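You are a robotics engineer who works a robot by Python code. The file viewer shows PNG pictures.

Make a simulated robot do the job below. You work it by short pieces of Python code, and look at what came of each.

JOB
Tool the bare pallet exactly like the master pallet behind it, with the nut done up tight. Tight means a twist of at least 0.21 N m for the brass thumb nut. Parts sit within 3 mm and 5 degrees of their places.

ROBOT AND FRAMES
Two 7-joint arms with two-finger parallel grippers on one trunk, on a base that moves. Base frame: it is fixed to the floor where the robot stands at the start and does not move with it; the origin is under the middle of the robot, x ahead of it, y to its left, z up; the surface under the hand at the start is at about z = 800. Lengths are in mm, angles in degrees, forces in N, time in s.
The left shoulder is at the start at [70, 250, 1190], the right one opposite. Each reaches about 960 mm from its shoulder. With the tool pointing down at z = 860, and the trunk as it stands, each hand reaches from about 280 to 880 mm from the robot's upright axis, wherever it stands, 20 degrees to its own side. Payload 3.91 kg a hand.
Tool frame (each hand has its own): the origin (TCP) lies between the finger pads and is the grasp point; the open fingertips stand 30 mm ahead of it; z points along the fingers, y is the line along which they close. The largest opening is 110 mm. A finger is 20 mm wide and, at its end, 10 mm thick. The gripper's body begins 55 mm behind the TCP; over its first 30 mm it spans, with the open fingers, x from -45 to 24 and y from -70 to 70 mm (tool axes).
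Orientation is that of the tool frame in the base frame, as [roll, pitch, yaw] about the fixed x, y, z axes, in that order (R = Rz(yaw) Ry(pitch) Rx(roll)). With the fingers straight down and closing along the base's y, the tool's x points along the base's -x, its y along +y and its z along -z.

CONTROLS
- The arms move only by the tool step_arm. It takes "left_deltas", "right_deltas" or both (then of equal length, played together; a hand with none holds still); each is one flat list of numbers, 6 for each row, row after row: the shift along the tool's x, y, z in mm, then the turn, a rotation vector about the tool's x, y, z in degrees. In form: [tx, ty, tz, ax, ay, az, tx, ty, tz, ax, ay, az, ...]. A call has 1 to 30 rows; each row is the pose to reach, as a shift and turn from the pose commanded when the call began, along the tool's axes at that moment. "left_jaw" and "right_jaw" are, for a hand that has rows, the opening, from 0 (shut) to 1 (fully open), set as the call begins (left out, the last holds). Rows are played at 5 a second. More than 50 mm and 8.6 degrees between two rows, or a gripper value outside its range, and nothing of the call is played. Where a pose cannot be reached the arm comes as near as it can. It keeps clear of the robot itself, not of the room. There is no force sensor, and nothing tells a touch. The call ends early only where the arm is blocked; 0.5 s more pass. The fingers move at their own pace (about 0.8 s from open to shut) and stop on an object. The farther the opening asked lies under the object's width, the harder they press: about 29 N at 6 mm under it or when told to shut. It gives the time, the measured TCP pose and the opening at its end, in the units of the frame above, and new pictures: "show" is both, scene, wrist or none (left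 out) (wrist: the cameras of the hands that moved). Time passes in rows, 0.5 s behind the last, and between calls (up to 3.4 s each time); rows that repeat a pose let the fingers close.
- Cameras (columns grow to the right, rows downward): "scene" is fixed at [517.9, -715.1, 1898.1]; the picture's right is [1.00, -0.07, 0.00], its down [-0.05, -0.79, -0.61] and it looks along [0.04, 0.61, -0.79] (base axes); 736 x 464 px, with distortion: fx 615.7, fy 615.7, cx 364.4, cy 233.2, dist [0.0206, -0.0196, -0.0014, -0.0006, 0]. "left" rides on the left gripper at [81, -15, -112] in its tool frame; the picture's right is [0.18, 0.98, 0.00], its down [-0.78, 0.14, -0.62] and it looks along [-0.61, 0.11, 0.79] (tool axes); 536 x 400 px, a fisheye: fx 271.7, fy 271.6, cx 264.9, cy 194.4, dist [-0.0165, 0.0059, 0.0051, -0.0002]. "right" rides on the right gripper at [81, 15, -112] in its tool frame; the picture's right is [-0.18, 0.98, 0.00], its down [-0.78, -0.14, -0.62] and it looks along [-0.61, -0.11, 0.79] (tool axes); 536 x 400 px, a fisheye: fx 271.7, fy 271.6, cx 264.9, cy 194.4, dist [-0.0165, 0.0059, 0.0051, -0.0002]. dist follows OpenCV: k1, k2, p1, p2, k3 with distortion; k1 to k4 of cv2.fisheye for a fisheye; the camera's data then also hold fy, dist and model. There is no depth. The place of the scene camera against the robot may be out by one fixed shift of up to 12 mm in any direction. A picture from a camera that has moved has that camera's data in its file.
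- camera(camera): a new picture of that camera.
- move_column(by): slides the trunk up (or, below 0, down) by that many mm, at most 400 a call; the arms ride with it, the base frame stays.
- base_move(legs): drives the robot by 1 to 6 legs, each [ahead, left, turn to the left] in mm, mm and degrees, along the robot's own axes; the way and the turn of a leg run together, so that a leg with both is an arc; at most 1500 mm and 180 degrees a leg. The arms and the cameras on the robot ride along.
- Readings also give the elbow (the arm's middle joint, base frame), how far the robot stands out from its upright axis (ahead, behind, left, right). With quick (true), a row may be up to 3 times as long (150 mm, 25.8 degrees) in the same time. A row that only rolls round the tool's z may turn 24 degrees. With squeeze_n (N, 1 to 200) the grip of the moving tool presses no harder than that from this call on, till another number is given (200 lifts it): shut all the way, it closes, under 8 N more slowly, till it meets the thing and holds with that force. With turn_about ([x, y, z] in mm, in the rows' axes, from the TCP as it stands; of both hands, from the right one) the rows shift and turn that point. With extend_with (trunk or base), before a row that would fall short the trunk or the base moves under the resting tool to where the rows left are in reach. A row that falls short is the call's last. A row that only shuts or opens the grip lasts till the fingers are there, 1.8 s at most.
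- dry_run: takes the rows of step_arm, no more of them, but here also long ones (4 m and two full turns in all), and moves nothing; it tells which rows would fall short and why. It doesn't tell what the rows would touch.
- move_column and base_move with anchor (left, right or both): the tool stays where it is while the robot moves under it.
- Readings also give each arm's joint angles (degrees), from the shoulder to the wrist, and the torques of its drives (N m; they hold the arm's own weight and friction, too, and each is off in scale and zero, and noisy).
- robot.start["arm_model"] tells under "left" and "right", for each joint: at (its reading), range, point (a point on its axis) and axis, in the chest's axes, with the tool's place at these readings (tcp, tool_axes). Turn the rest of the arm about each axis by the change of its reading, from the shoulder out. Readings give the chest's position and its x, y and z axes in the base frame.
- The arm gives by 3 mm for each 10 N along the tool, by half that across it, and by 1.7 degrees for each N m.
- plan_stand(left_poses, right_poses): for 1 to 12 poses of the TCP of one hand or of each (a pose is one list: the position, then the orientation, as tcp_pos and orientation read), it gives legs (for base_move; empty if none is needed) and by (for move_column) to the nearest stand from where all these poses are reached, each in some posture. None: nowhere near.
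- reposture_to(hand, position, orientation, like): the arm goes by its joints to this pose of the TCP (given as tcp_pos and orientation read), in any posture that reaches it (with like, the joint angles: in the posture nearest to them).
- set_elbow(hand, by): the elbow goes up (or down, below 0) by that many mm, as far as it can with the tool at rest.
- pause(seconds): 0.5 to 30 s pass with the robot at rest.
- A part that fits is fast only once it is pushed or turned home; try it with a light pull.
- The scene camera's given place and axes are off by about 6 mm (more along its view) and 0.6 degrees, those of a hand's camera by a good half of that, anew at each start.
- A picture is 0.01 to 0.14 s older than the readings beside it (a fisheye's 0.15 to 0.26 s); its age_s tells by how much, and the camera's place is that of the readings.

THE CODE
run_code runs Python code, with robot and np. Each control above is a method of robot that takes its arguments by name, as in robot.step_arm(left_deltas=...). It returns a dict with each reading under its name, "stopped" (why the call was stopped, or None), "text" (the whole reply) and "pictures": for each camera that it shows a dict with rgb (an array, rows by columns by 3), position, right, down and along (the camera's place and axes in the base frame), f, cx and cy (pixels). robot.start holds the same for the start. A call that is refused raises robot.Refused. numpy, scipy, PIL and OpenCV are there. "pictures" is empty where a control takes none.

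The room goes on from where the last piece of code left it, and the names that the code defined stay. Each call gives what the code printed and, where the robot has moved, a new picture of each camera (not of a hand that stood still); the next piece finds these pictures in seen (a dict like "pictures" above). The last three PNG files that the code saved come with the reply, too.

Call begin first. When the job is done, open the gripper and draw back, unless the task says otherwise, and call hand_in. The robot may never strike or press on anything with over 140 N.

Request:
begin()

```text
The code runs in /workdir/runs/start0.
clock: 0.0
left_tcp_pos: [544.2, 295.7, 1135.8]
left_orientation: [180.0, -0.1, -179.9]
left_opening: 109.9
left_joint angles: [82.9, 52.2, -59.2, 107.2, 93.2, -115.2, 54.5]
left_joint torques: [18.7, 1.63, 8.71, -1.15, 0.09, -0.21, -0.14]
left_elbow: [326.8, 555.6, 1166.8]
right_tcp_pos: [487.3, -115.6, 1046.5]
right_orientation: [-180.0, -0.1, -179.9]
right_opening: 110.3
right_joint angles: [83.5, 36.0, -74.8, 117.2, -89.7, 102.5, -99.5]
right_joint torques: [20.35, -0.65, 10.8, 1.73, 0.06, -0.03, -0.02]
right_elbow: [404.1, -469.0, 1155.3]
trunk travel left (down, up): [-625.0, 315.0]
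robot x, y, heading: [-0.1, -1.8, -0.1]
stands out: [600.0, 290.0, 641.0, 545.0]
chest position: [4.1, 0.6, 1190.9]
chest axes: [[1.0, 0.0, -0.0039], [0.0, 1.0, -0.0006], [0.0039, 0.0006, 1.0]]
at 0 s; pictures: scene, right, left
```

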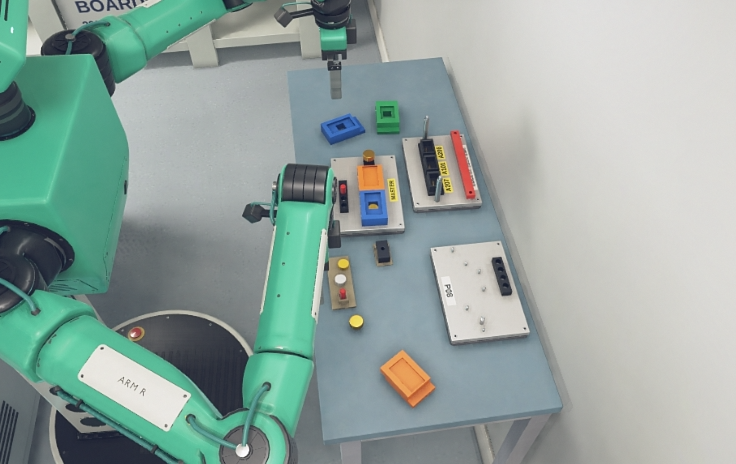

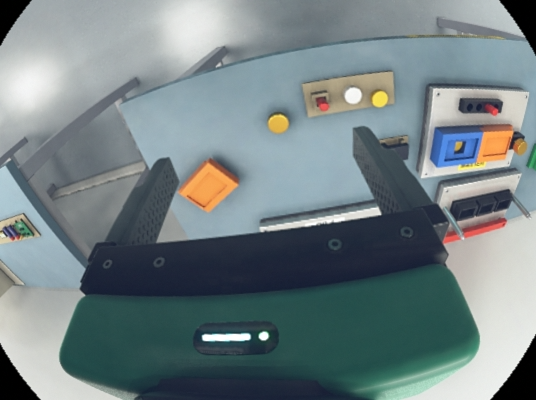

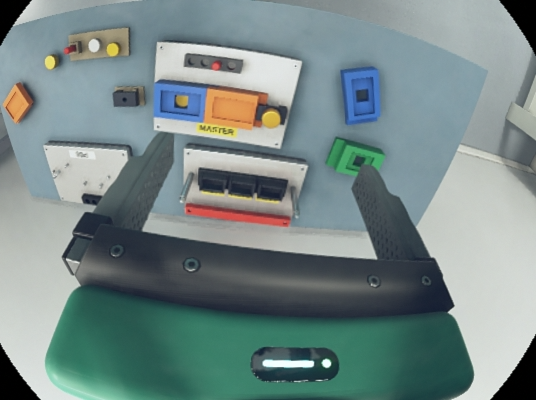

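```python
import numpy as np, cv2, json
from PIL import Image
print(robot.start.keys())
P=robot.start['pictures']
for k,v in P.items():
    print(k,{a:b for a,b in v.items() if a!='rgb'})
def crop(img,box,s,name):
    im=Image.fromarray(img).crop(box)
    im=im.resize((int(im.width*s),int(im.height*s)),Image.BICUBIC); im.save(name)
crop(P['scene']['rgb'],(300,80,560,260),5,'a.png')
crop(P['scene']['rgb'],(300,225,560,420),5,'b.png')
crop(P['left']['rgb'],(0,20,400,240),3.5,'c.png')
print(robot.start['arm_model'])
```

```text
dict_keys(['stopped', 'text', 'clock', 'left_tcp_pos', 'left_orientation', 'left_opening', 'left_joint angles', 'left_joint torques', 'left_elbow', 'right_tcp_pos', 'right_orientation', 'right_opening', 'right_joint angles', 'right_joint torques', 'right_elbow', 'trunk travel left (down, up)', 'robot x, y, heading', 'stands out', 'chest position', 'chest axes', 'pictures', 'arm_model'])
scene {'position': array([ 517.9, -715.1, 1898.1]), 'right': array([ 0.9976, -0.0692,  0.    ]), 'down': array([-0.0546, -0.7868, -0.6148]), 'along': array([ 0.0426,  0.6133, -0.7887]), 'f': 615.7, 'cx': 364.4, 'cy': 233.2, 'fy': 615.7, 'dist': array([ 0.0206, -0.0196, -0.0014, -0.0006,  0.    ]), 'model': 'radial', 'age_s': 0.034}
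right {'position': array([ 407.2, -101.8, 1159. ]), 'right': array([ 0.1798,  0.9837, -0.0014]), 'down': array([ 0.7759, -0.1409,  0.6149]), 'along': array([ 0.6046, -0.1117, -0.7886]), 'f': 271.7, 'cx': 264.9, 'cy': 194.4, 'fy': 271.6, 'dist': array([-0.0165,  0.0059,  0.0051, -0.0002]), 'model': 'fisheye', 'age_s': 0.241}
left {'position': array([ 462. ,  281.2, 1248.2]), 'right': array([-0.1799,  0.9836, -0.0014]), 'down': array([0.7768, 0.1429, 0.6133]), 'along': array([ 0.6035,  0.1093, -0.7899]), 'f': 271.7, 'cx': 264.9, 'cy': 194.4, 'fy': 271.6, 'dist': array([-0.0165,  0.0059,  0.0051, -0.0002]), 'model': 'fisheye', 'age_s': 0.173}
{'left': {'at': [82.86, 52.21, -59.18, 107.17, 93.17, -115.22, 54.47], 'range': [[-66.0, 170.0], [-23.0, 147.0], [-147.0, 147.0], [2.0, 144.0], [-164.0, 164.0], [-115.0, 115.0], [-172.0, 172.0]], 'point': [[65.4, 173.7, 0.7], [65.4, 249.3, 0.7], [138.4, 344.2, -8.1], [323.4, 554.9, -20.1], [401.3, 479.7, 31.8], [532.9, 294.5, 139.8], [533.3, 294.5, 84.8]], 'axis': [[0.0, -1.0, -0.0006], [0.1204, -0.0006, 0.9927], [-0.6084, -0.7903, 0.0734], [0.2984, -0.3134, -0.9015], [-0.5231, 0.7363, -0.4292], [-0.8136, -0.5814, -0.0058], [-0.0066, -0.0006, 1.0]], 'slides': [False, False, False, False, False, False, False], 'tcp': [534.2, 294.6, -50.2], 'tool_axes': [[-1.0, -0.0003, -0.0066], [-0.0003, 1.0, 0.0006], [0.0066, 0.0006, -1.0]]}, 'right': {'at': [83.48, 36.04, -74.82, 117.18, -89.72, 102.47, -99.5], 'range': [[-66.0, 170.0], [-23.0, 147.0], [-147.0, 147.0], [2.0, 144.0], [-164.0, 164.0], [-115.0, 115.0], [-172.0, 172.0]], 'point': [[65.4, -175.1, 0.5], [65.4, -250.7, 0.4], [161.8, -321.3, -10.2], [398.7, -470.4, -31.2], [437.4, -359.7, -5.3], [477.8, -117.4, 49.4], [478.2, -117.4, -5.6]], 'axis': [[0.0, -1.0, -0.0006], [-0.1097, 0.0006, -0.994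], [0.8038, -0.5883, -0.089], [-0.0472, -0.2123, 0.9761], [0.1604, 0.9629, 0.2172], [-0.9861, 0.1658, -0.0067], [0.0068, 0.0001, -1.0]], 'slides': [False, False, False, False, False, False, False], 'tcp': [479.1, -117.4, -140.6], 'tool_axes': [[-1.0, 0.0007, -0.0068], [0.0007, 1.0, 0.0002], [0.0068, 0.0001, -1.0]]}}
at 0 s; pictures: a.png, b.png, c.png
```

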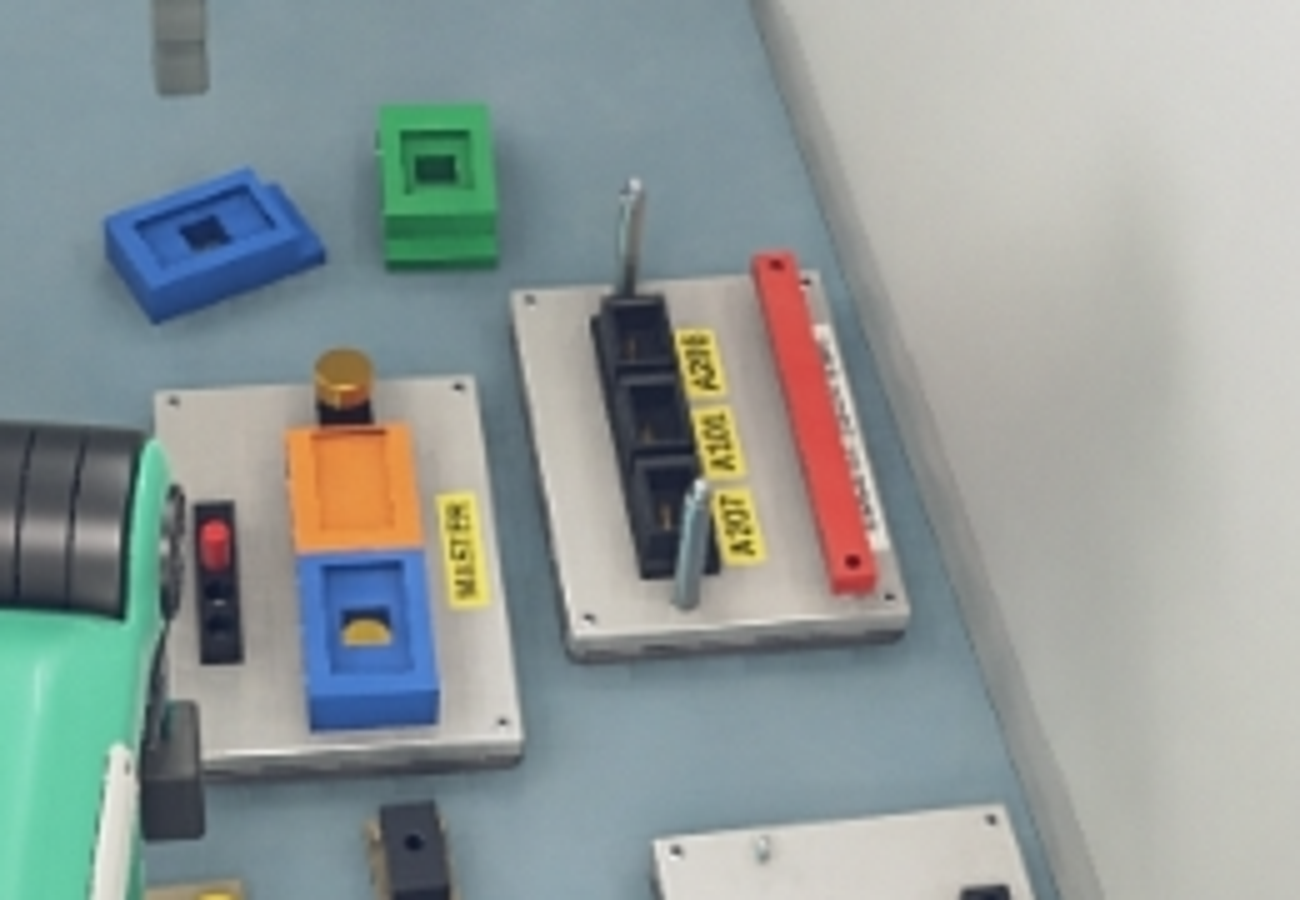

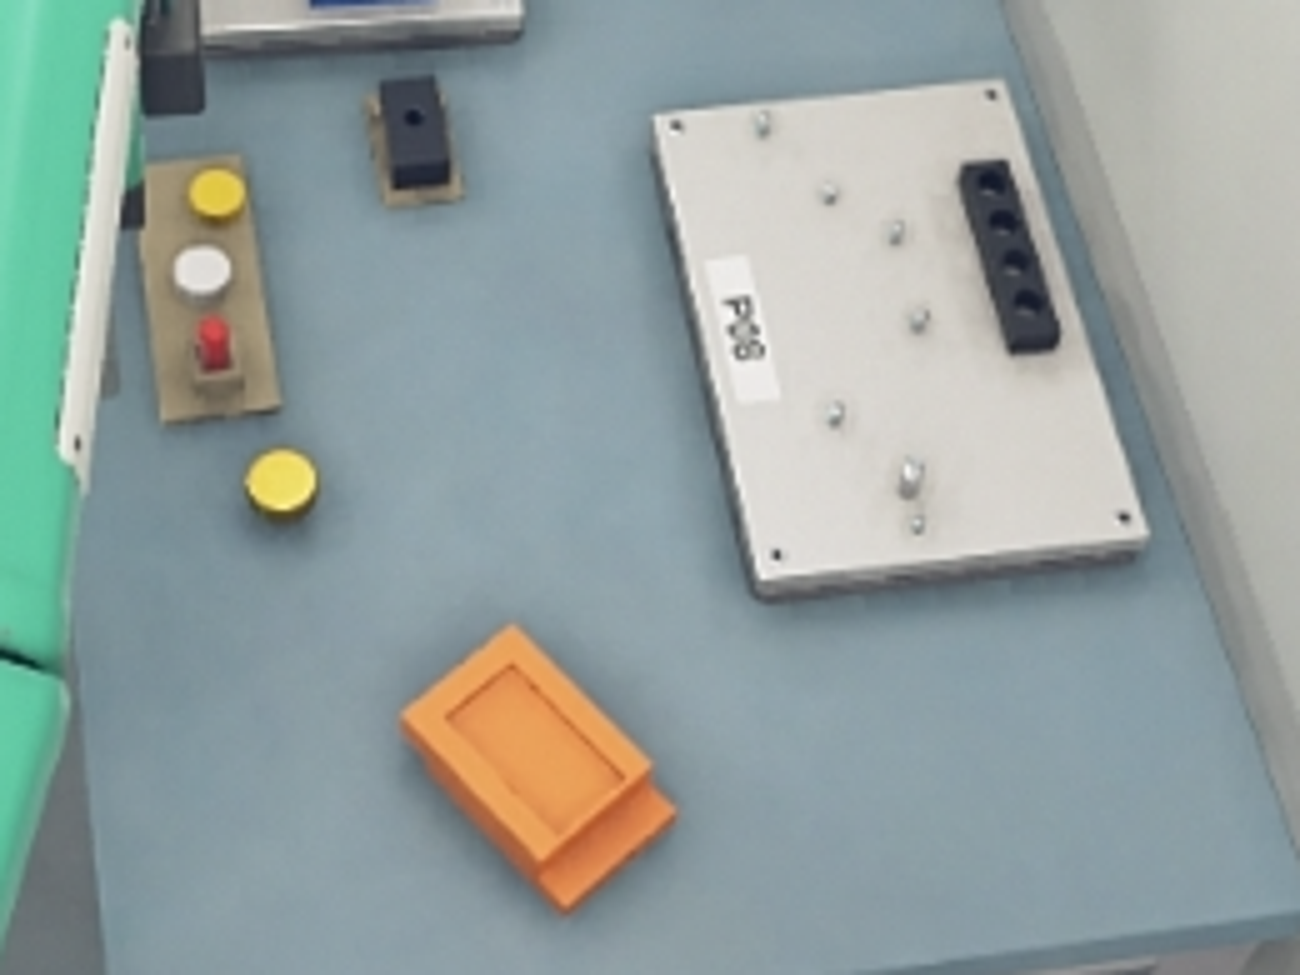

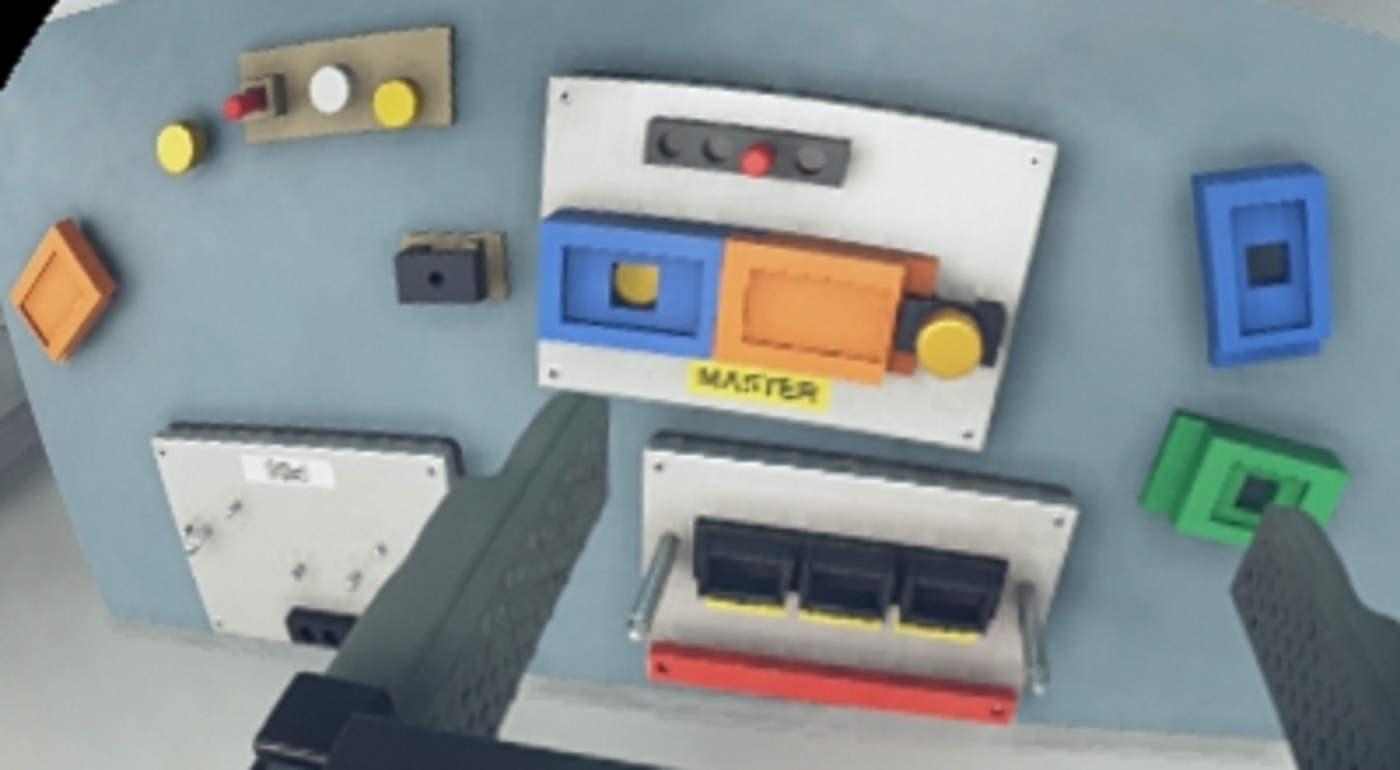

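```python
import time
from scipy.spatial.transform import Rotation as Rot
from PIL import ImageDraw
def camR(c): return np.array([c['right'],c['down'],c['along']])
def proj(c,X):
    X=np.atleast_2d(np.asarray(X,float)); Y=(X-c['position'])@camR(c).T
    d=c['dist']
    if c['model']=='fisheye':
        r=np.hypot(Y[:,0],Y[:,1]); th=np.arctan2(r,Y[:,2])
        td=th*(1+d[0]*th**2+d[1]*th**4+d[2]*th**6+d[3]*th**8)
        s=td/np.maximum(r,1e-9)
        return np.stack([c['f']*Y[:,0]*s+c['cx'],c['fy']*Y[:,1]*s+c['cy']],1)
    x=Y[:,0]/Y[:,2]; y=Y[:,1]/Y[:,2]; r2=x*x+y*y
    k=1+d[0]*r2+d[1]*r2**2+d[4]*r2**3
    xd=x*k+2*d[2]*x*y+d[3]*(r2+2*x*x); yd=y*k+d[2]*(r2+2*y*y)+2*d[3]*x*y
    return np.stack([c['f']*xd+c['cx'],c['fy']*yd+c['cy']],1)
def ray(c,uv):
    uv=np.atleast_2d(np.asarray(uv,float)); d=np.array(c['dist'],float)
    K=np.array([[c['f'],0,c['cx']],[0,c['fy'],c['cy']],[0,0,1]])
    if c['model']=='fisheye':
        x=(uv[:,0]-c['cx'])/c['f']; y=(uv[:,1]-c['cy'])/c['fy']; td=np.hypot(x,y); th=td.copy()
        for _ in range(20):
            th=td/(1+d[0]*th**2+d[1]*th**4+d[2]*th**6+d[3]*th**8)
        s=np.sin(th)/np.maximum(td,1e-9)
        v=np.stack([x*s,y*s,np.cos(th)],1)
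    else:
        p=cv2.undistortPoints(uv.reshape(-1,1,2),K,d).reshape(-1,2)
        v=np.c_[p,np.ones(len(p))]
    v=v@camR(c); return v/np.linalg.norm(v,axis=1,keepdims=True)
def onz(c,uv,z):
    v=ray(c,uv); t=(z-c['position'][2])/v[:,2]
    return c['position']+v*t[:,None]
def rect(c,x0,x1,y0,y1,z,s=4,name=None,grid=20):
    # picture: up=+x, left=+y
    H=int((x1-x0)*s); W=int((y1-y0)*s)
    xs=x1-(np.arange(H)+.5)/s; ys=y1-(np.arange(W)+.5)/s
    XX,YY=np.meshgrid(xs,ys,indexing='ij')
    uv=proj(c,np.c_[XX.ravel(),YY.ravel(),np.full(XX.size,z)]).astype(np.float32)
    out=cv2.remap(c['rgb'],uv[:,0].reshape(H,W),uv[:,1].reshape(H,W),cv2.INTER_CUBIC)
    if name:
        im=Image.fromarray(out); dr=ImageDraw.Draw(im)
        if grid:
            for x in np.arange(np.ceil(x0/grid)*grid,x1,grid):
                r=(x1-x)*s; dr.line([(0,r),(8,r)],fill=(255,0,0)); dr.text((10,r-5),str(int(x)),fill=(255,0,0))
                for y in np.arange(np.ceil(y0/grid)*grid,y1,grid):
                    q=(y1-y)*s; dr.line([(q-2,r),(q+2,r)],fill=(255,0,255)); dr.line([(q,r-2),(q,r+2)],fill=(255,0,255))
            for y in np.arange(np.ceil(y0/grid)*grid,y1,grid):
                q=(y1-y)*s; dr.line([(q,0),(q,8)],fill=(255,0,0)); dr.text((q-8,10),str(int(y)),fill=(255,0,0))
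        im.save(name)
    return out
rect(P['scene'],400,900,-400,550,800,1.5,'a.png',50)
rect(P['left'],400,900,-400,550,800,1.5,'b.png',50)
rect(P['right'],400,900,-400,550,800,1.5,'c.png',50)
```

```text
at 0 s; pictures: a.png, b.png, c.png
```

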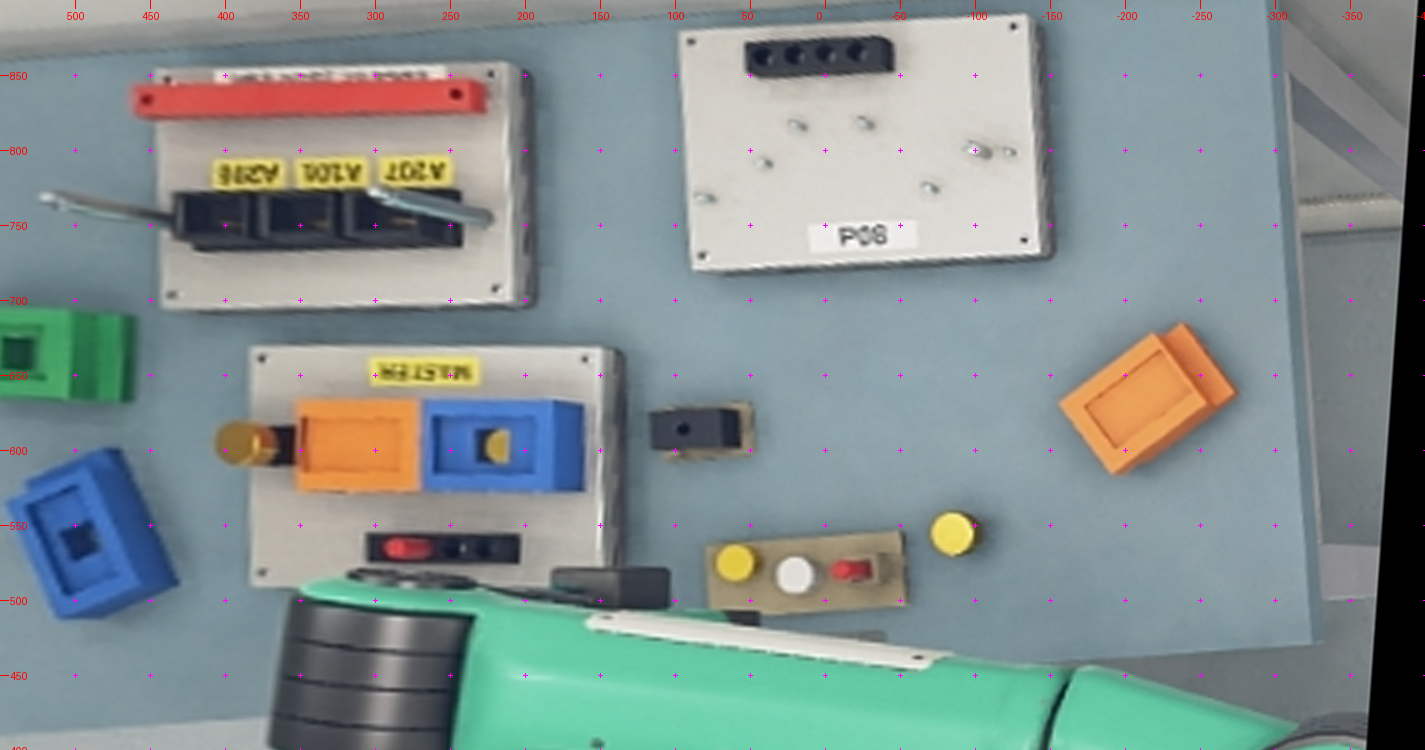

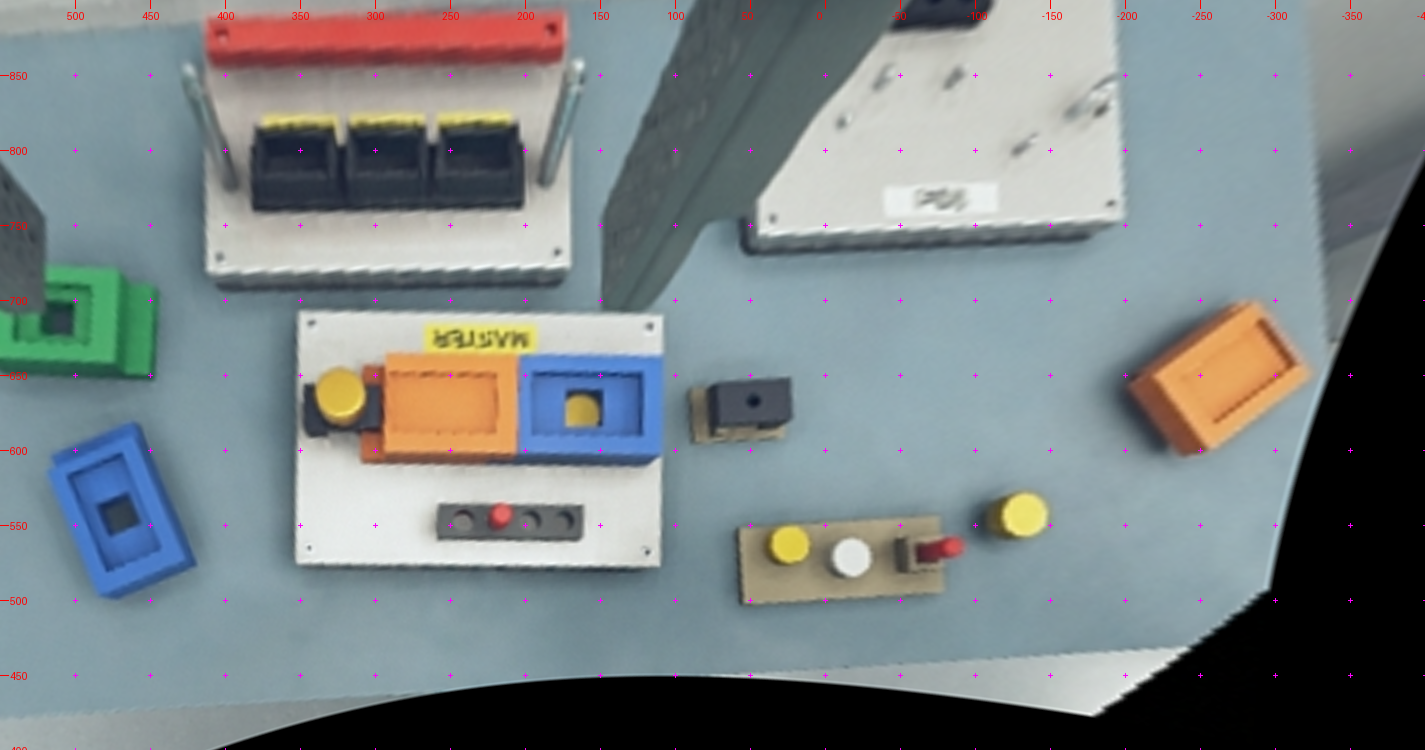

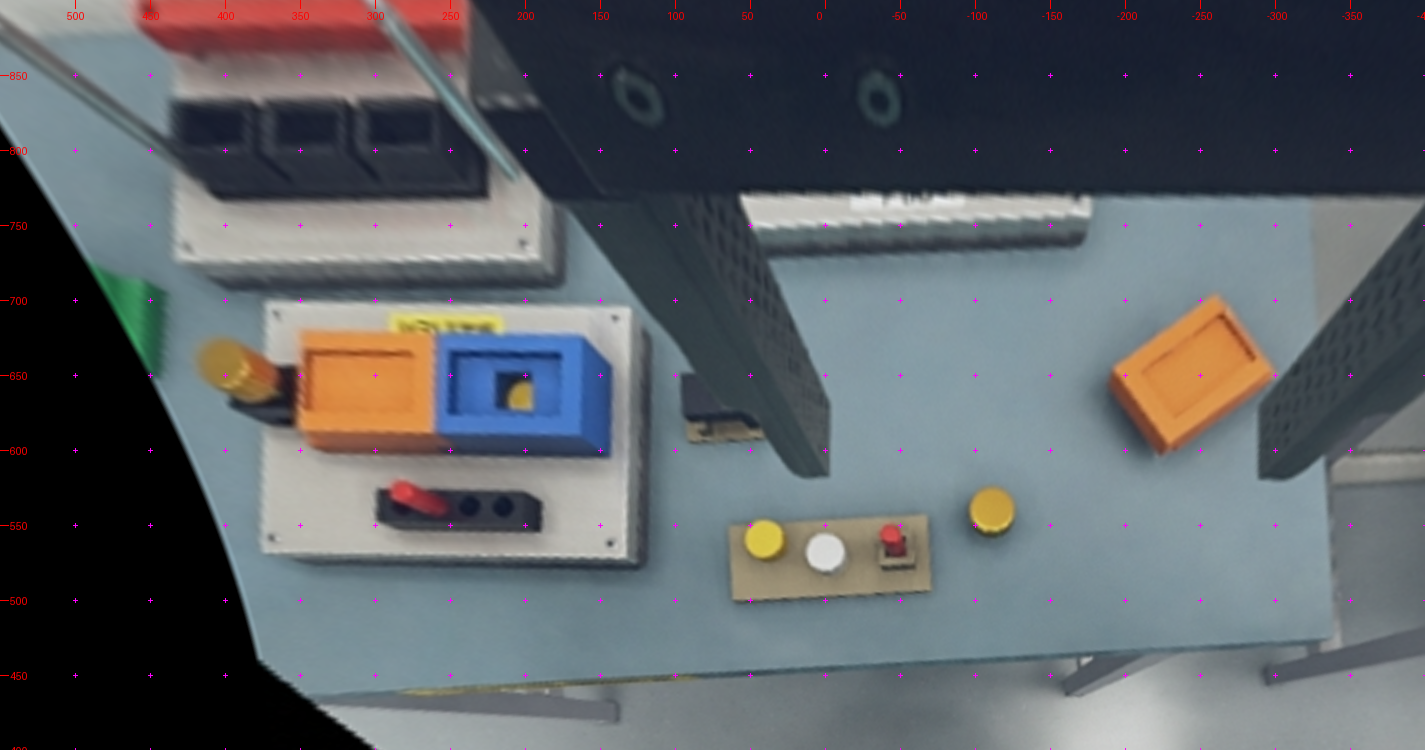

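```python
import pickle
ST={'r':robot.start}
def Rof(o): return Rot.from_euler('xyz',o,degrees=True).as_matrix()
def pose(h,r=None):
    r=r or ST['r']; return np.array(r[h+'_tcp_pos'],float),Rof(r[h+'_orientation'])
def Rdown(yaw=0,tilt=0,side=0):
    # yaw 0: tool x along -X ; tilt>0: fingers lean back toward tool +x side (camera looks more straight down)
    R0=np.diag([-1.,1,-1])
    return Rot.from_euler('z',yaw,degrees=True).as_matrix()@R0@Rot.from_euler('y',tilt,degrees=True).as_matrix()@Rot.from_euler('x',side,degrees=True).as_matrix()
def mkrows(p0,R0,wps,step=35,astep=7):
    rows=[]; pc,Rc=p0,R0
    for (p,R) in wps:
        p=np.asarray(p,float)
        rv=Rot.from_matrix(Rc.T@R).as_rotvec()
        n=max(1,int(np.ceil(max(np.linalg.norm(p-pc)/step,np.degrees(np.linalg.norm(rv))/astep))))
        for i in range(1,n+1):
            pi=pc+(p-pc)*i/n; Ri=Rc@Rot.from_rotvec(rv*i/n).as_matrix()
            rows.append((pi,Ri))
        pc,Rc=p,R
    return rows
def rel(p0,R0,rows):
    out=[]
    for p,R in rows: out+=list(R0.T@(p-p0))+list(np.degrees(Rot.from_matrix(R0.T@R).as_rotvec()))
    return [float(x) for x in out]
def rep(h,r=None):
    r=r or ST['r']
    print(h,'t',r['clock'],'pos',r[h+'_tcp_pos'],'ori',r[h+'_orientation'],'open',r[h+'_opening'],'stopped',r['stopped'])
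def go(h,p,R=None,jaw=None,step=35,astep=7,hold=1,via=(),quiet=False,**kw):
    p0,R0=pose(h)
    if R is None: R=R0
    rows=mkrows(p0,R0,list(via)+[(p,R)],step,astep); rows+=[rows[-1]]*hold
    while rows:
        ch,rows=rows[:30],rows[30:]
        a={h+'_deltas':rel(p0,R0,ch)}
        if jaw is not None: a[h+'_jaw']=float(jaw)
        r=robot.step_arm(**a,**kw); ST['r']=r
        p0,R0=ch[-1]
        if r['stopped']: print(r['text']); break
    if not quiet: rep(h)
    return r
def dry(h,wps):
    p0,R0=pose(h); r=robot.dry_run(**{h+'_deltas':rel(p0,R0,[(np.asarray(p,float),R) for p,R in wps])}); print(r['text']); return r
PICS={}
def snap(h,name=None):
    r=robot.camera(camera=h); c=dict(r['pictures'][h])
    if h+'_tcp_pos' in r: ST['r']=r
    if h!='scene':
        c['tcp'],c['R']=pose(h); c['hand']=h; c['open']=ST['r'][h+'_opening']; c['q']=ST['r'][h+'_joint angles']
    if name: PICS[name]=c
    return c
def campose(h,campos,R):
    off=np.array([81,-15 if h=='left' else 15,-112.])
    return np.asarray(campos,float)-R@off
print(Rdown(0,20))
r=robot.camera(camera='left'); print(r.keys(), r['text'])
R=Rdown(0,15); p=campose('left',[540,240,1070],R); print(p)
dry('left',[(p,R)])
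```

```text
[[-0.93969262  0.         -0.34202014]
 [ 0.          1.          0.        ]
 [ 0.34202014  0.         -0.93969262]]
dict_keys(['stopped', 'text', 'taken', 'pictures']) taken
[589.25225888 255.         940.8519648 ]
every row is in reach
at 0 s; pictures: scene
```

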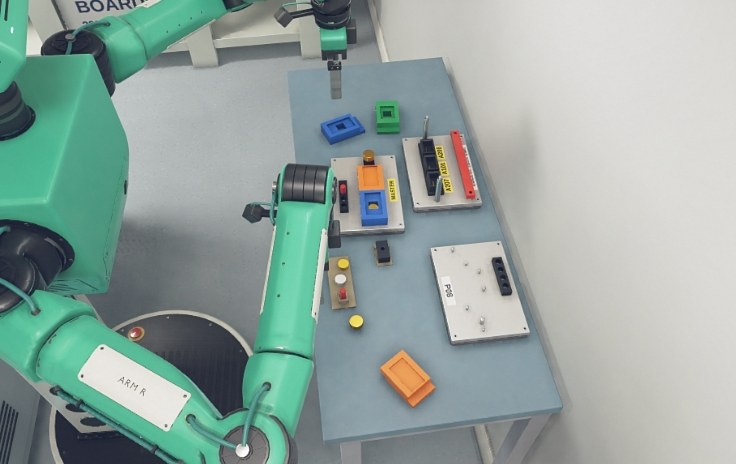

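```python
for h in ['left','right']:
    c=dict(P[h]); c['tcp'],c['R']=pose(h,robot.start); c['hand']=h; PICS[h[0]+'0']=c
PICS['s0']=P['scene']
R=Rdown(0,15)
go('left',[600,255,950],R,hold=2)
c=snap('left','m1')
print({a:b for a,b in c.items() if a!='rgb'})
crop(c['rgb'],(90,20,450,260),4,'a.png')
rect(c,500,700,90,380,820,5,'b.png')
```

```text
left t 2.5 pos [598.1, 251.9, 952.7] ori [179.8, -15.0, -179.8] open 109.9 stopped None
{'position': array([ 548.6,  237.2, 1081.6]), 'right': array([-0.1717,  0.9839,  0.0483]), 'down': array([0.9082, 0.1392, 0.3945]), 'along': array([ 0.3815,  0.1116, -0.9176]), 'f': 271.7, 'cx': 264.9, 'cy': 194.4, 'fy': 271.6, 'dist': array([-0.0165,  0.0059,  0.0051, -0.0002]), 'model': 'fisheye', 'age_s': 0.18, 'tcp': array([598.1, 251.9, 952.7]), 'R': array([[-0.96591994, -0.00258719, -0.25882808],
       [-0.00337171,  0.99999097,  0.00258719],
       [ 0.25881905,  0.00337171, -0.96591994]]), 'hand': 'left', 'open': 109.9, 'q': [78.6, 42.6, -80.6, 89.7, 92.3, -101.8, 47.6]}
at 2 s; pictures: scene, left, a.png, b.png
```

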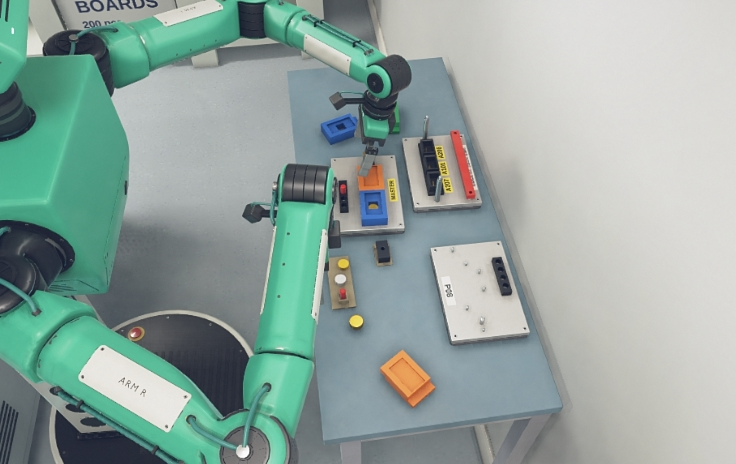

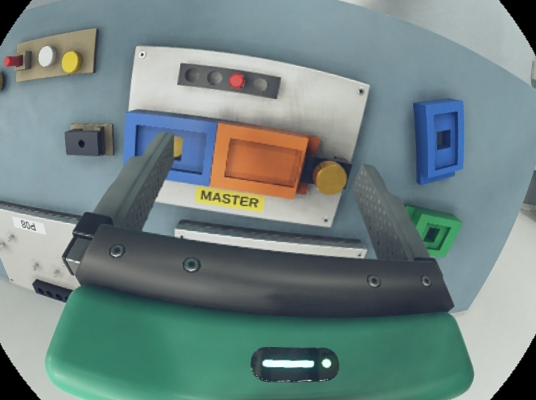

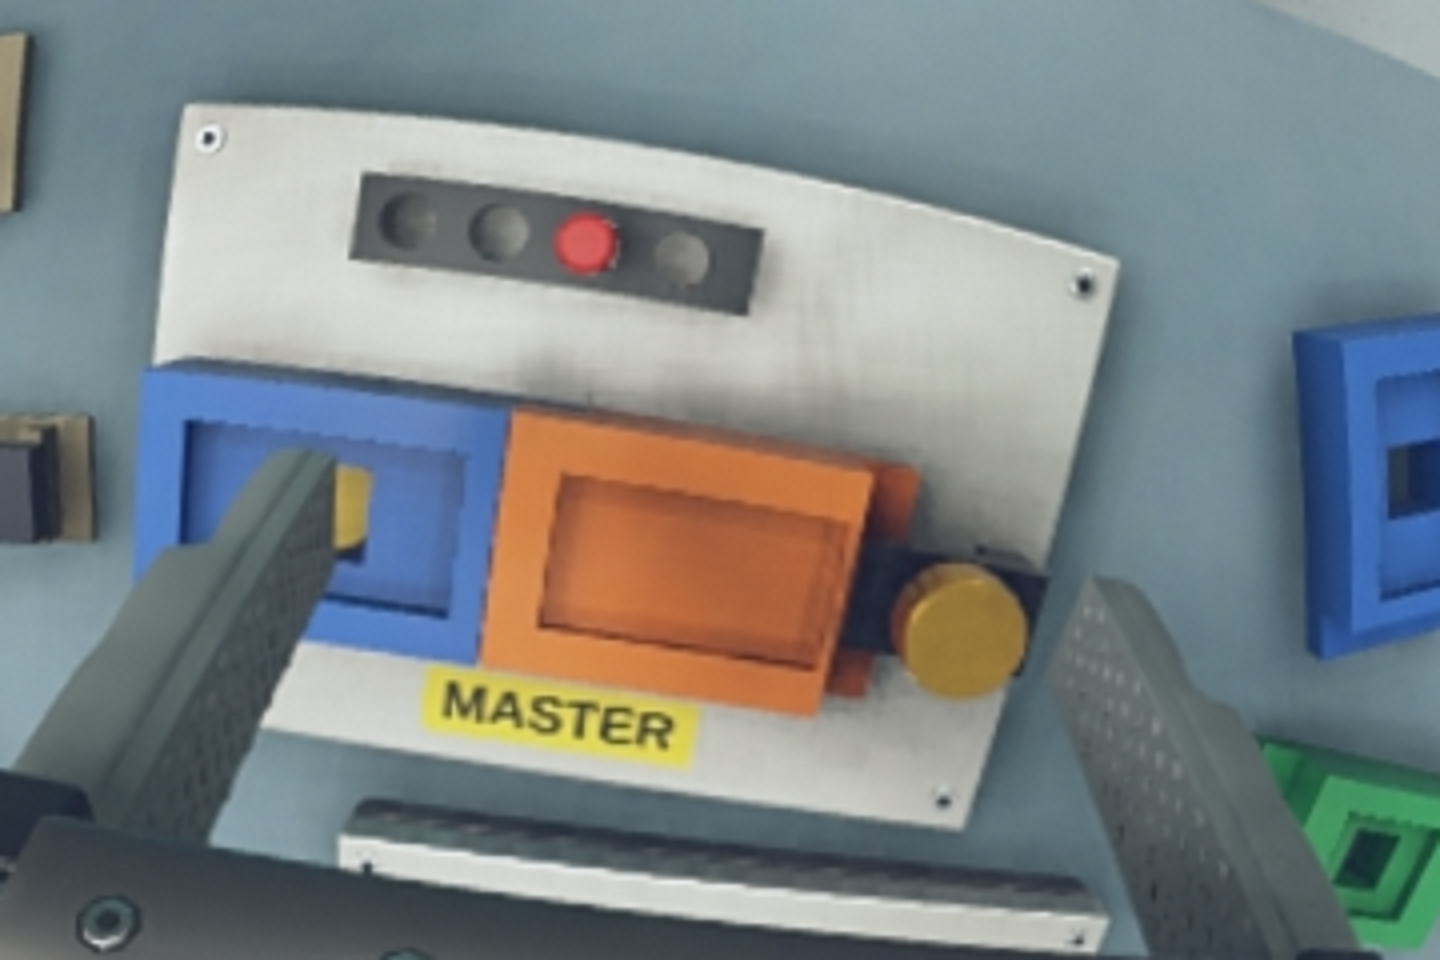

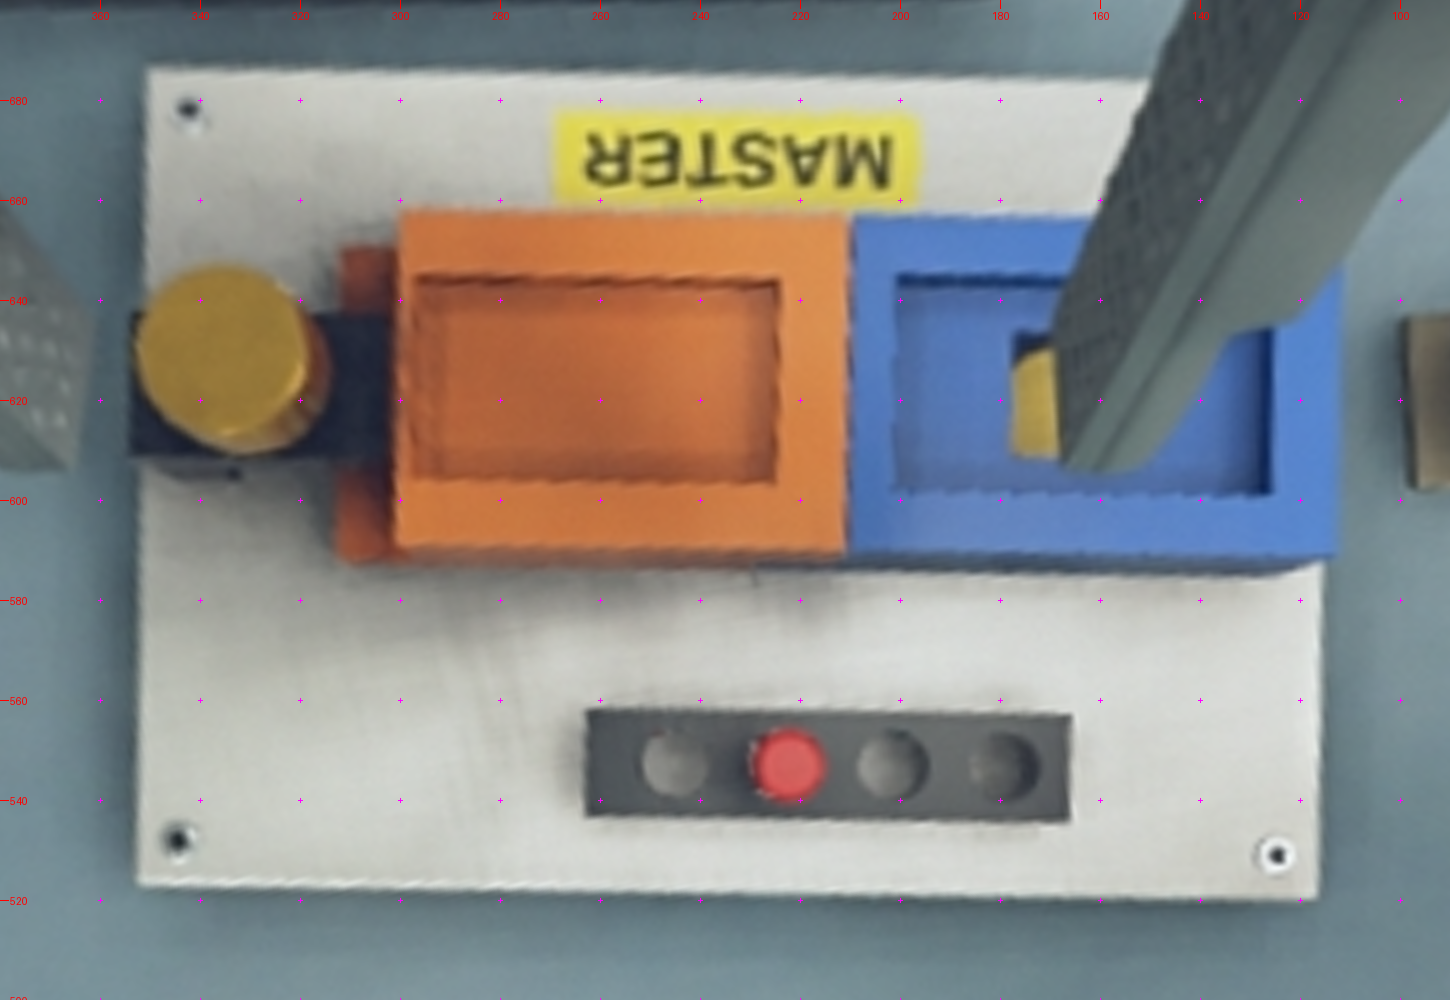

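```python
R=Rdown(0,-20); p=campose('left',[425,235,990],R); print(p)
go('left',p,R,hold=2)
c=snap('left','m2')
crop(c['rgb'],(90,20,450,260),4,'a.png')
R=Rdown(0,20); 
go('left',[640,190,950],R,hold=2)
c=snap('left','m3')
crop(c['rgb'],(90,20,450,260),4,'b.png')
```

```text
[539.42135834 250.         912.45805808]
left t 4.3 pos [539.1, 252.1, 910.0] ori [-179.4, 20.2, 179.9] open 109.9 stopped None
left t 6.2 pos [640.8, 192.0, 949.4] ori [179.8, -20.2, -179.8] open 109.9 stopped None
at 6 s; pictures: scene, left, a.png, b.png
```

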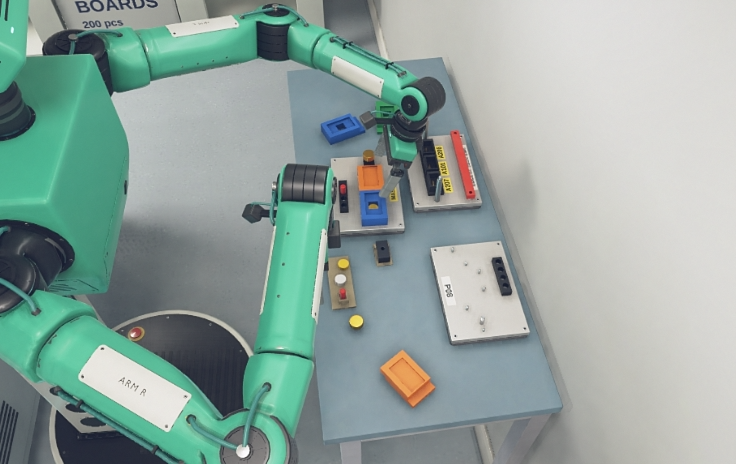

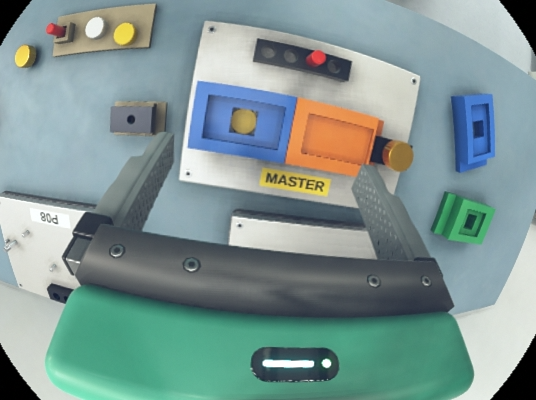

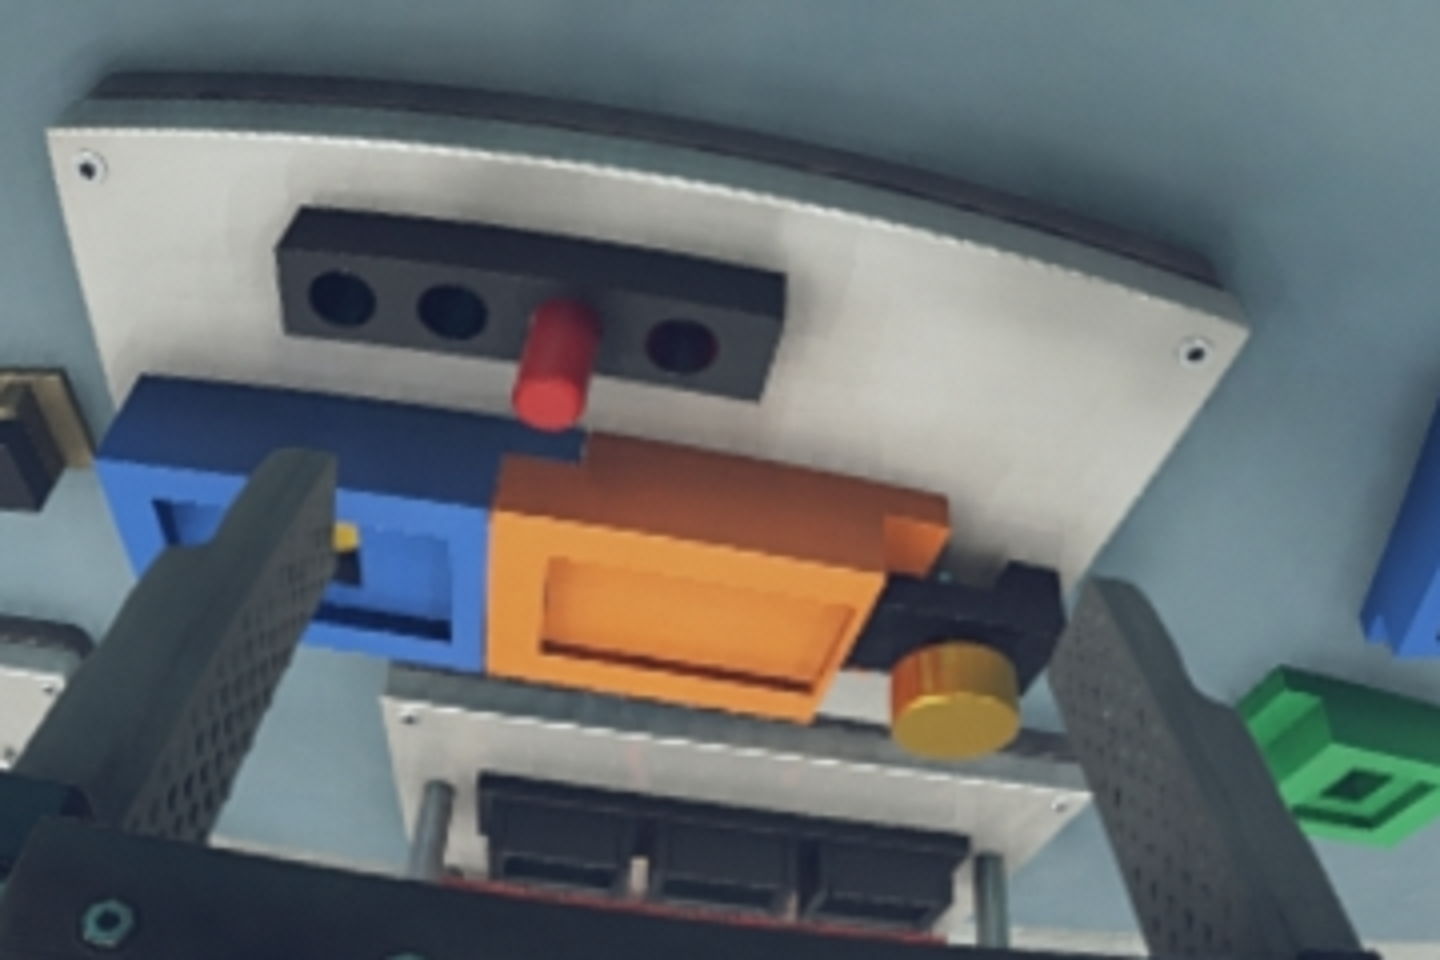

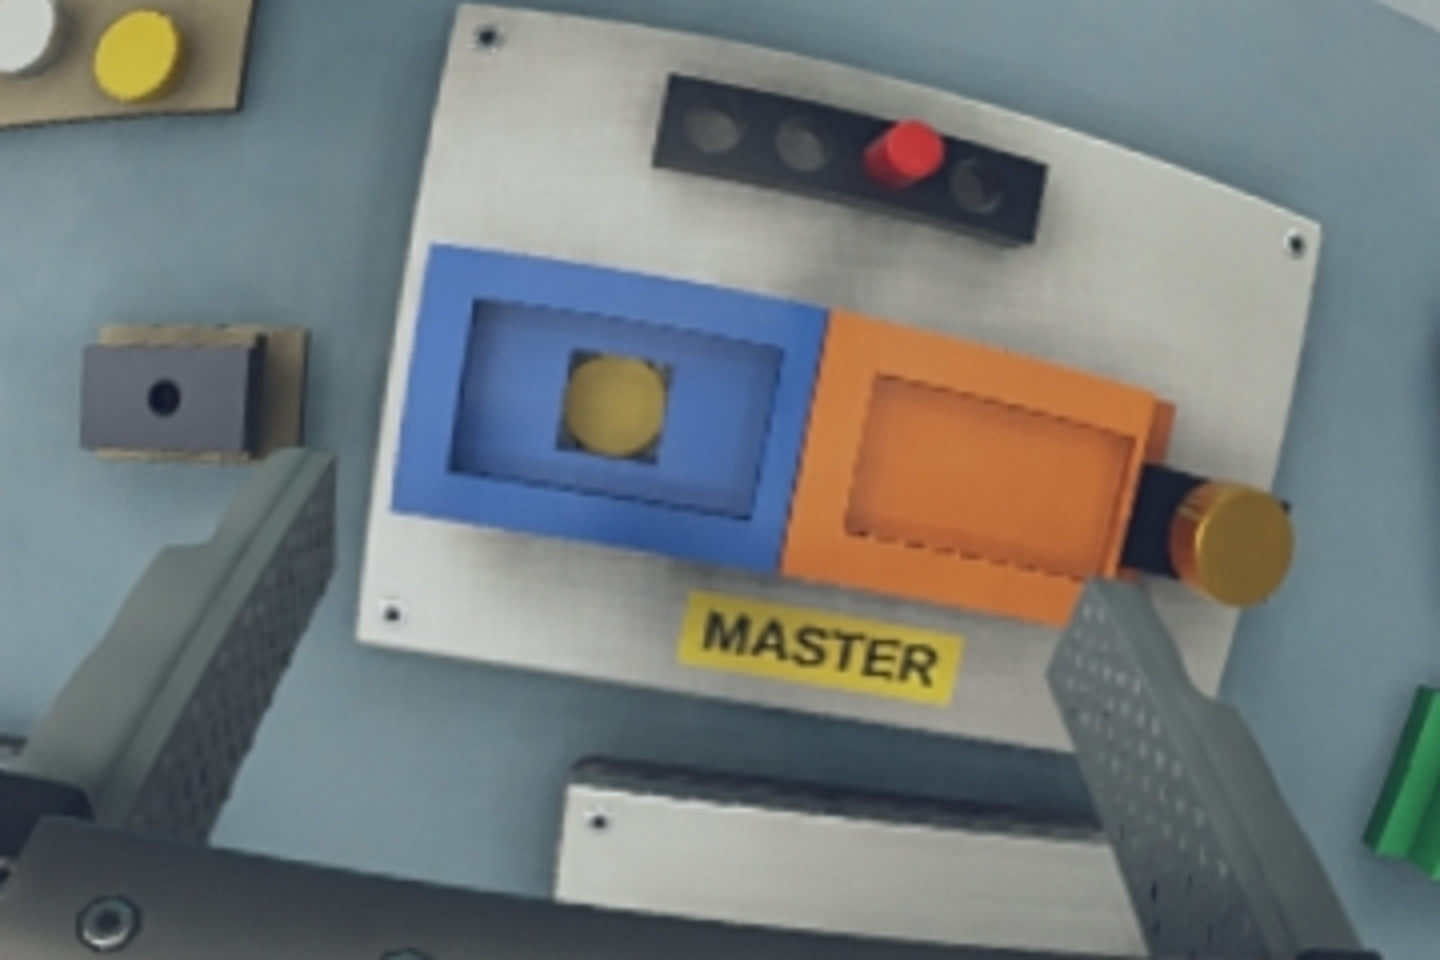

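```python
go('left',[480,420,1020],Rdown(0,0),via=[([620,200,1020],Rdown(0,15))],hold=2)
r=robot.base_move(legs=[[120,0,0]]); ST['r']=r; print(r['text'])
```

```text
left t 9.0 pos [480.8, 418.5, 1019.5] ori [179.7, 0.0, 180.0] open 109.9 stopped None
clock: 10.7
left_tcp_pos: [599.1, 418.5, 1018.5]
left_orientation: [179.7, -0.1, -179.9]
left_opening: 109.9
left_joint angles: [83.1, 77.2, -80.9, 116.8, 89.3, -92.8, 39.5]
left_joint torques: [12.73, 3.41, 9.35, -0.42, 0.18, -0.32, -0.08]
left_elbow: [295.0, 637.2, 1192.0]
right_tcp_pos: [609.5, -116.2, 1044.5]
right_orientation: [-180.0, -0.2, -179.9]
right_opening: 110.3
right_joint angles: [82.0, 36.1, -75.1, 117.2, -91.3, 102.0, -99.8]
right_joint torques: [20.64, -0.34, 11.25, 2.1, 0.13, 0.08, 0.02]
right_elbow: [521.1, -469.2, 1161.6]
trunk travel left (down, up): [-637.0, 303.0]
robot x, y, heading: [119.9, -0.6, 0.3]
stands out: [536.0, 290.0, 711.0, 545.0]
chest position: [124.2, 1.3, 1202.5]
chest axes: [[1.0, 0.0016, -0.0044], [-0.0016, 1.0, -0.001], [0.0044, 0.001, 1.0]]
at 11 s; pictures: scene, right, left
```

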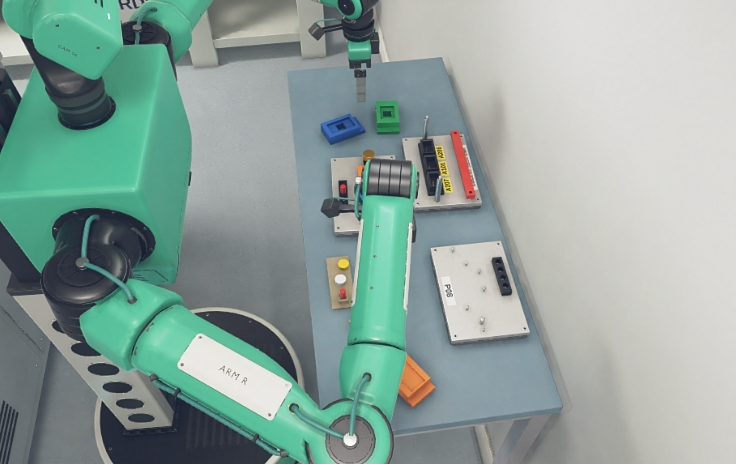

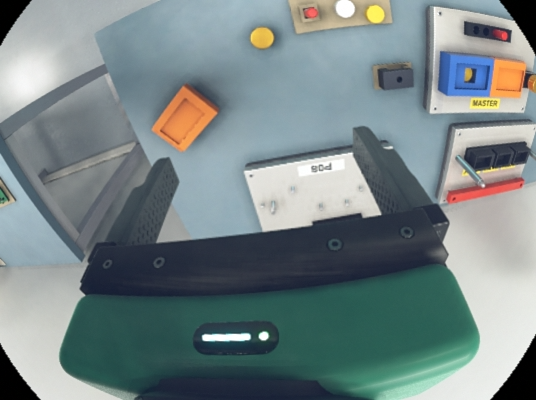

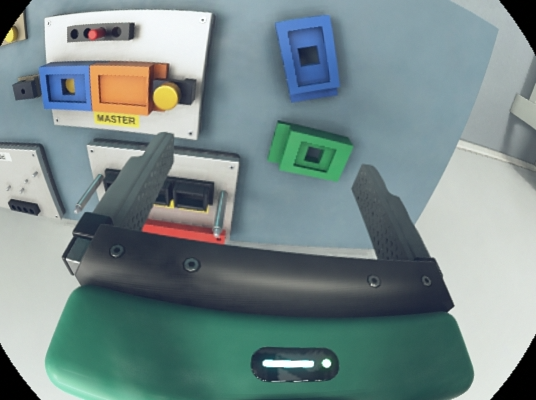

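```python
def T(p,R):
    M=np.eye(4); M[:3,:3]=R; M[:3,3]=p; return M
CMD={h:T(*pose(h)) for h in ['left','right']}
LOG={'left':[], 'right':[]}
def cmd(h): return CMD[h][:3,3].copy(),CMD[h][:3,:3].copy()
def err(h,r=None):
    p,R=pose(h,r); pc,Rc=cmd(h)
    return p-pc,np.degrees(Rot.from_matrix(R@Rc.T).as_rotvec())
def play(h,rows,jaw=None,quiet=False,**kw):
    r=None
    while rows:
        ch,rows=rows[:30],rows[30:]
        p0,R0=cmd(h)
        a={h+'_deltas':rel(p0,R0,ch)}
        if jaw is not None: a[h+'_jaw']=float(jaw)
        r=robot.step_arm(**a,**kw); ST['r']=r
        CMD[h]=T(*ch[-1])
        if r['stopped']:
            print('STOPPED',r['text']); CMD[h]=T(*pose(h)); LOG[h].clear(); break
    LOG[h].append((CMD[h].copy(),T(*pose(h)),r['clock']))
    if not quiet:
        e,a=err(h)
        print(h,'t',r['clock'],'cmd',np.round(cmd(h)[0],1),'err',np.round(e,1),np.round(a,2),'open',r[h+'_opening'],'q',r[h+'_joint angles'],'chestz',r['chest position'][2])
    return r
def go(h,p,R=None,jaw=None,step=35,astep=7,hold=2,via=(),quiet=False,**kw):
    p0,R0=cmd(h)
    if R is None: R=R0
    rows=mkrows(p0,R0,list(via)+[(p,R)],step,astep); rows+=[rows[-1]]*hold
    return play(h,rows,jaw,quiet,**kw)
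def dry(h,wps):
    p0,R0=cmd(h); r=robot.dry_run(**{h+'_deltas':rel(p0,R0,[(np.asarray(p,float),R) for p,R in wps])}); print(r['text']); return r
def snap(h,name=None):
    r=robot.camera(camera=h); c=dict(r['pictures'][h])
    if h!='scene':
        c['tcp'],c['R']=pose(h); c['hand']=h; c['open']=ST['r'][h+'_opening']; c['q']=ST['r'][h+'_joint angles']; c['cmd']=CMD[h].copy()
    if name: PICS[name]=c
    return c
snap('left','l1'); snap('right','r1')
go('right',[790,-60,950],Rdown(0,15))
c=snap('right','b1'); crop(c['rgb'],(90,20,450,260),4,'a.png')
rect(c,720,920,-200,90,818,5,'b.png')
```

```text
right t 13.6 cmd [790. -60. 950.] err [-2.5 -0.9  0.9] [-0.1  -0.3   0.13] open 110.3 q [80.5, 14.5, -83.0, 64.6, -89.1, 99.5, -129.6] chestz 1203.3
at 14 s; pictures: scene, right, a.png, b.png
```

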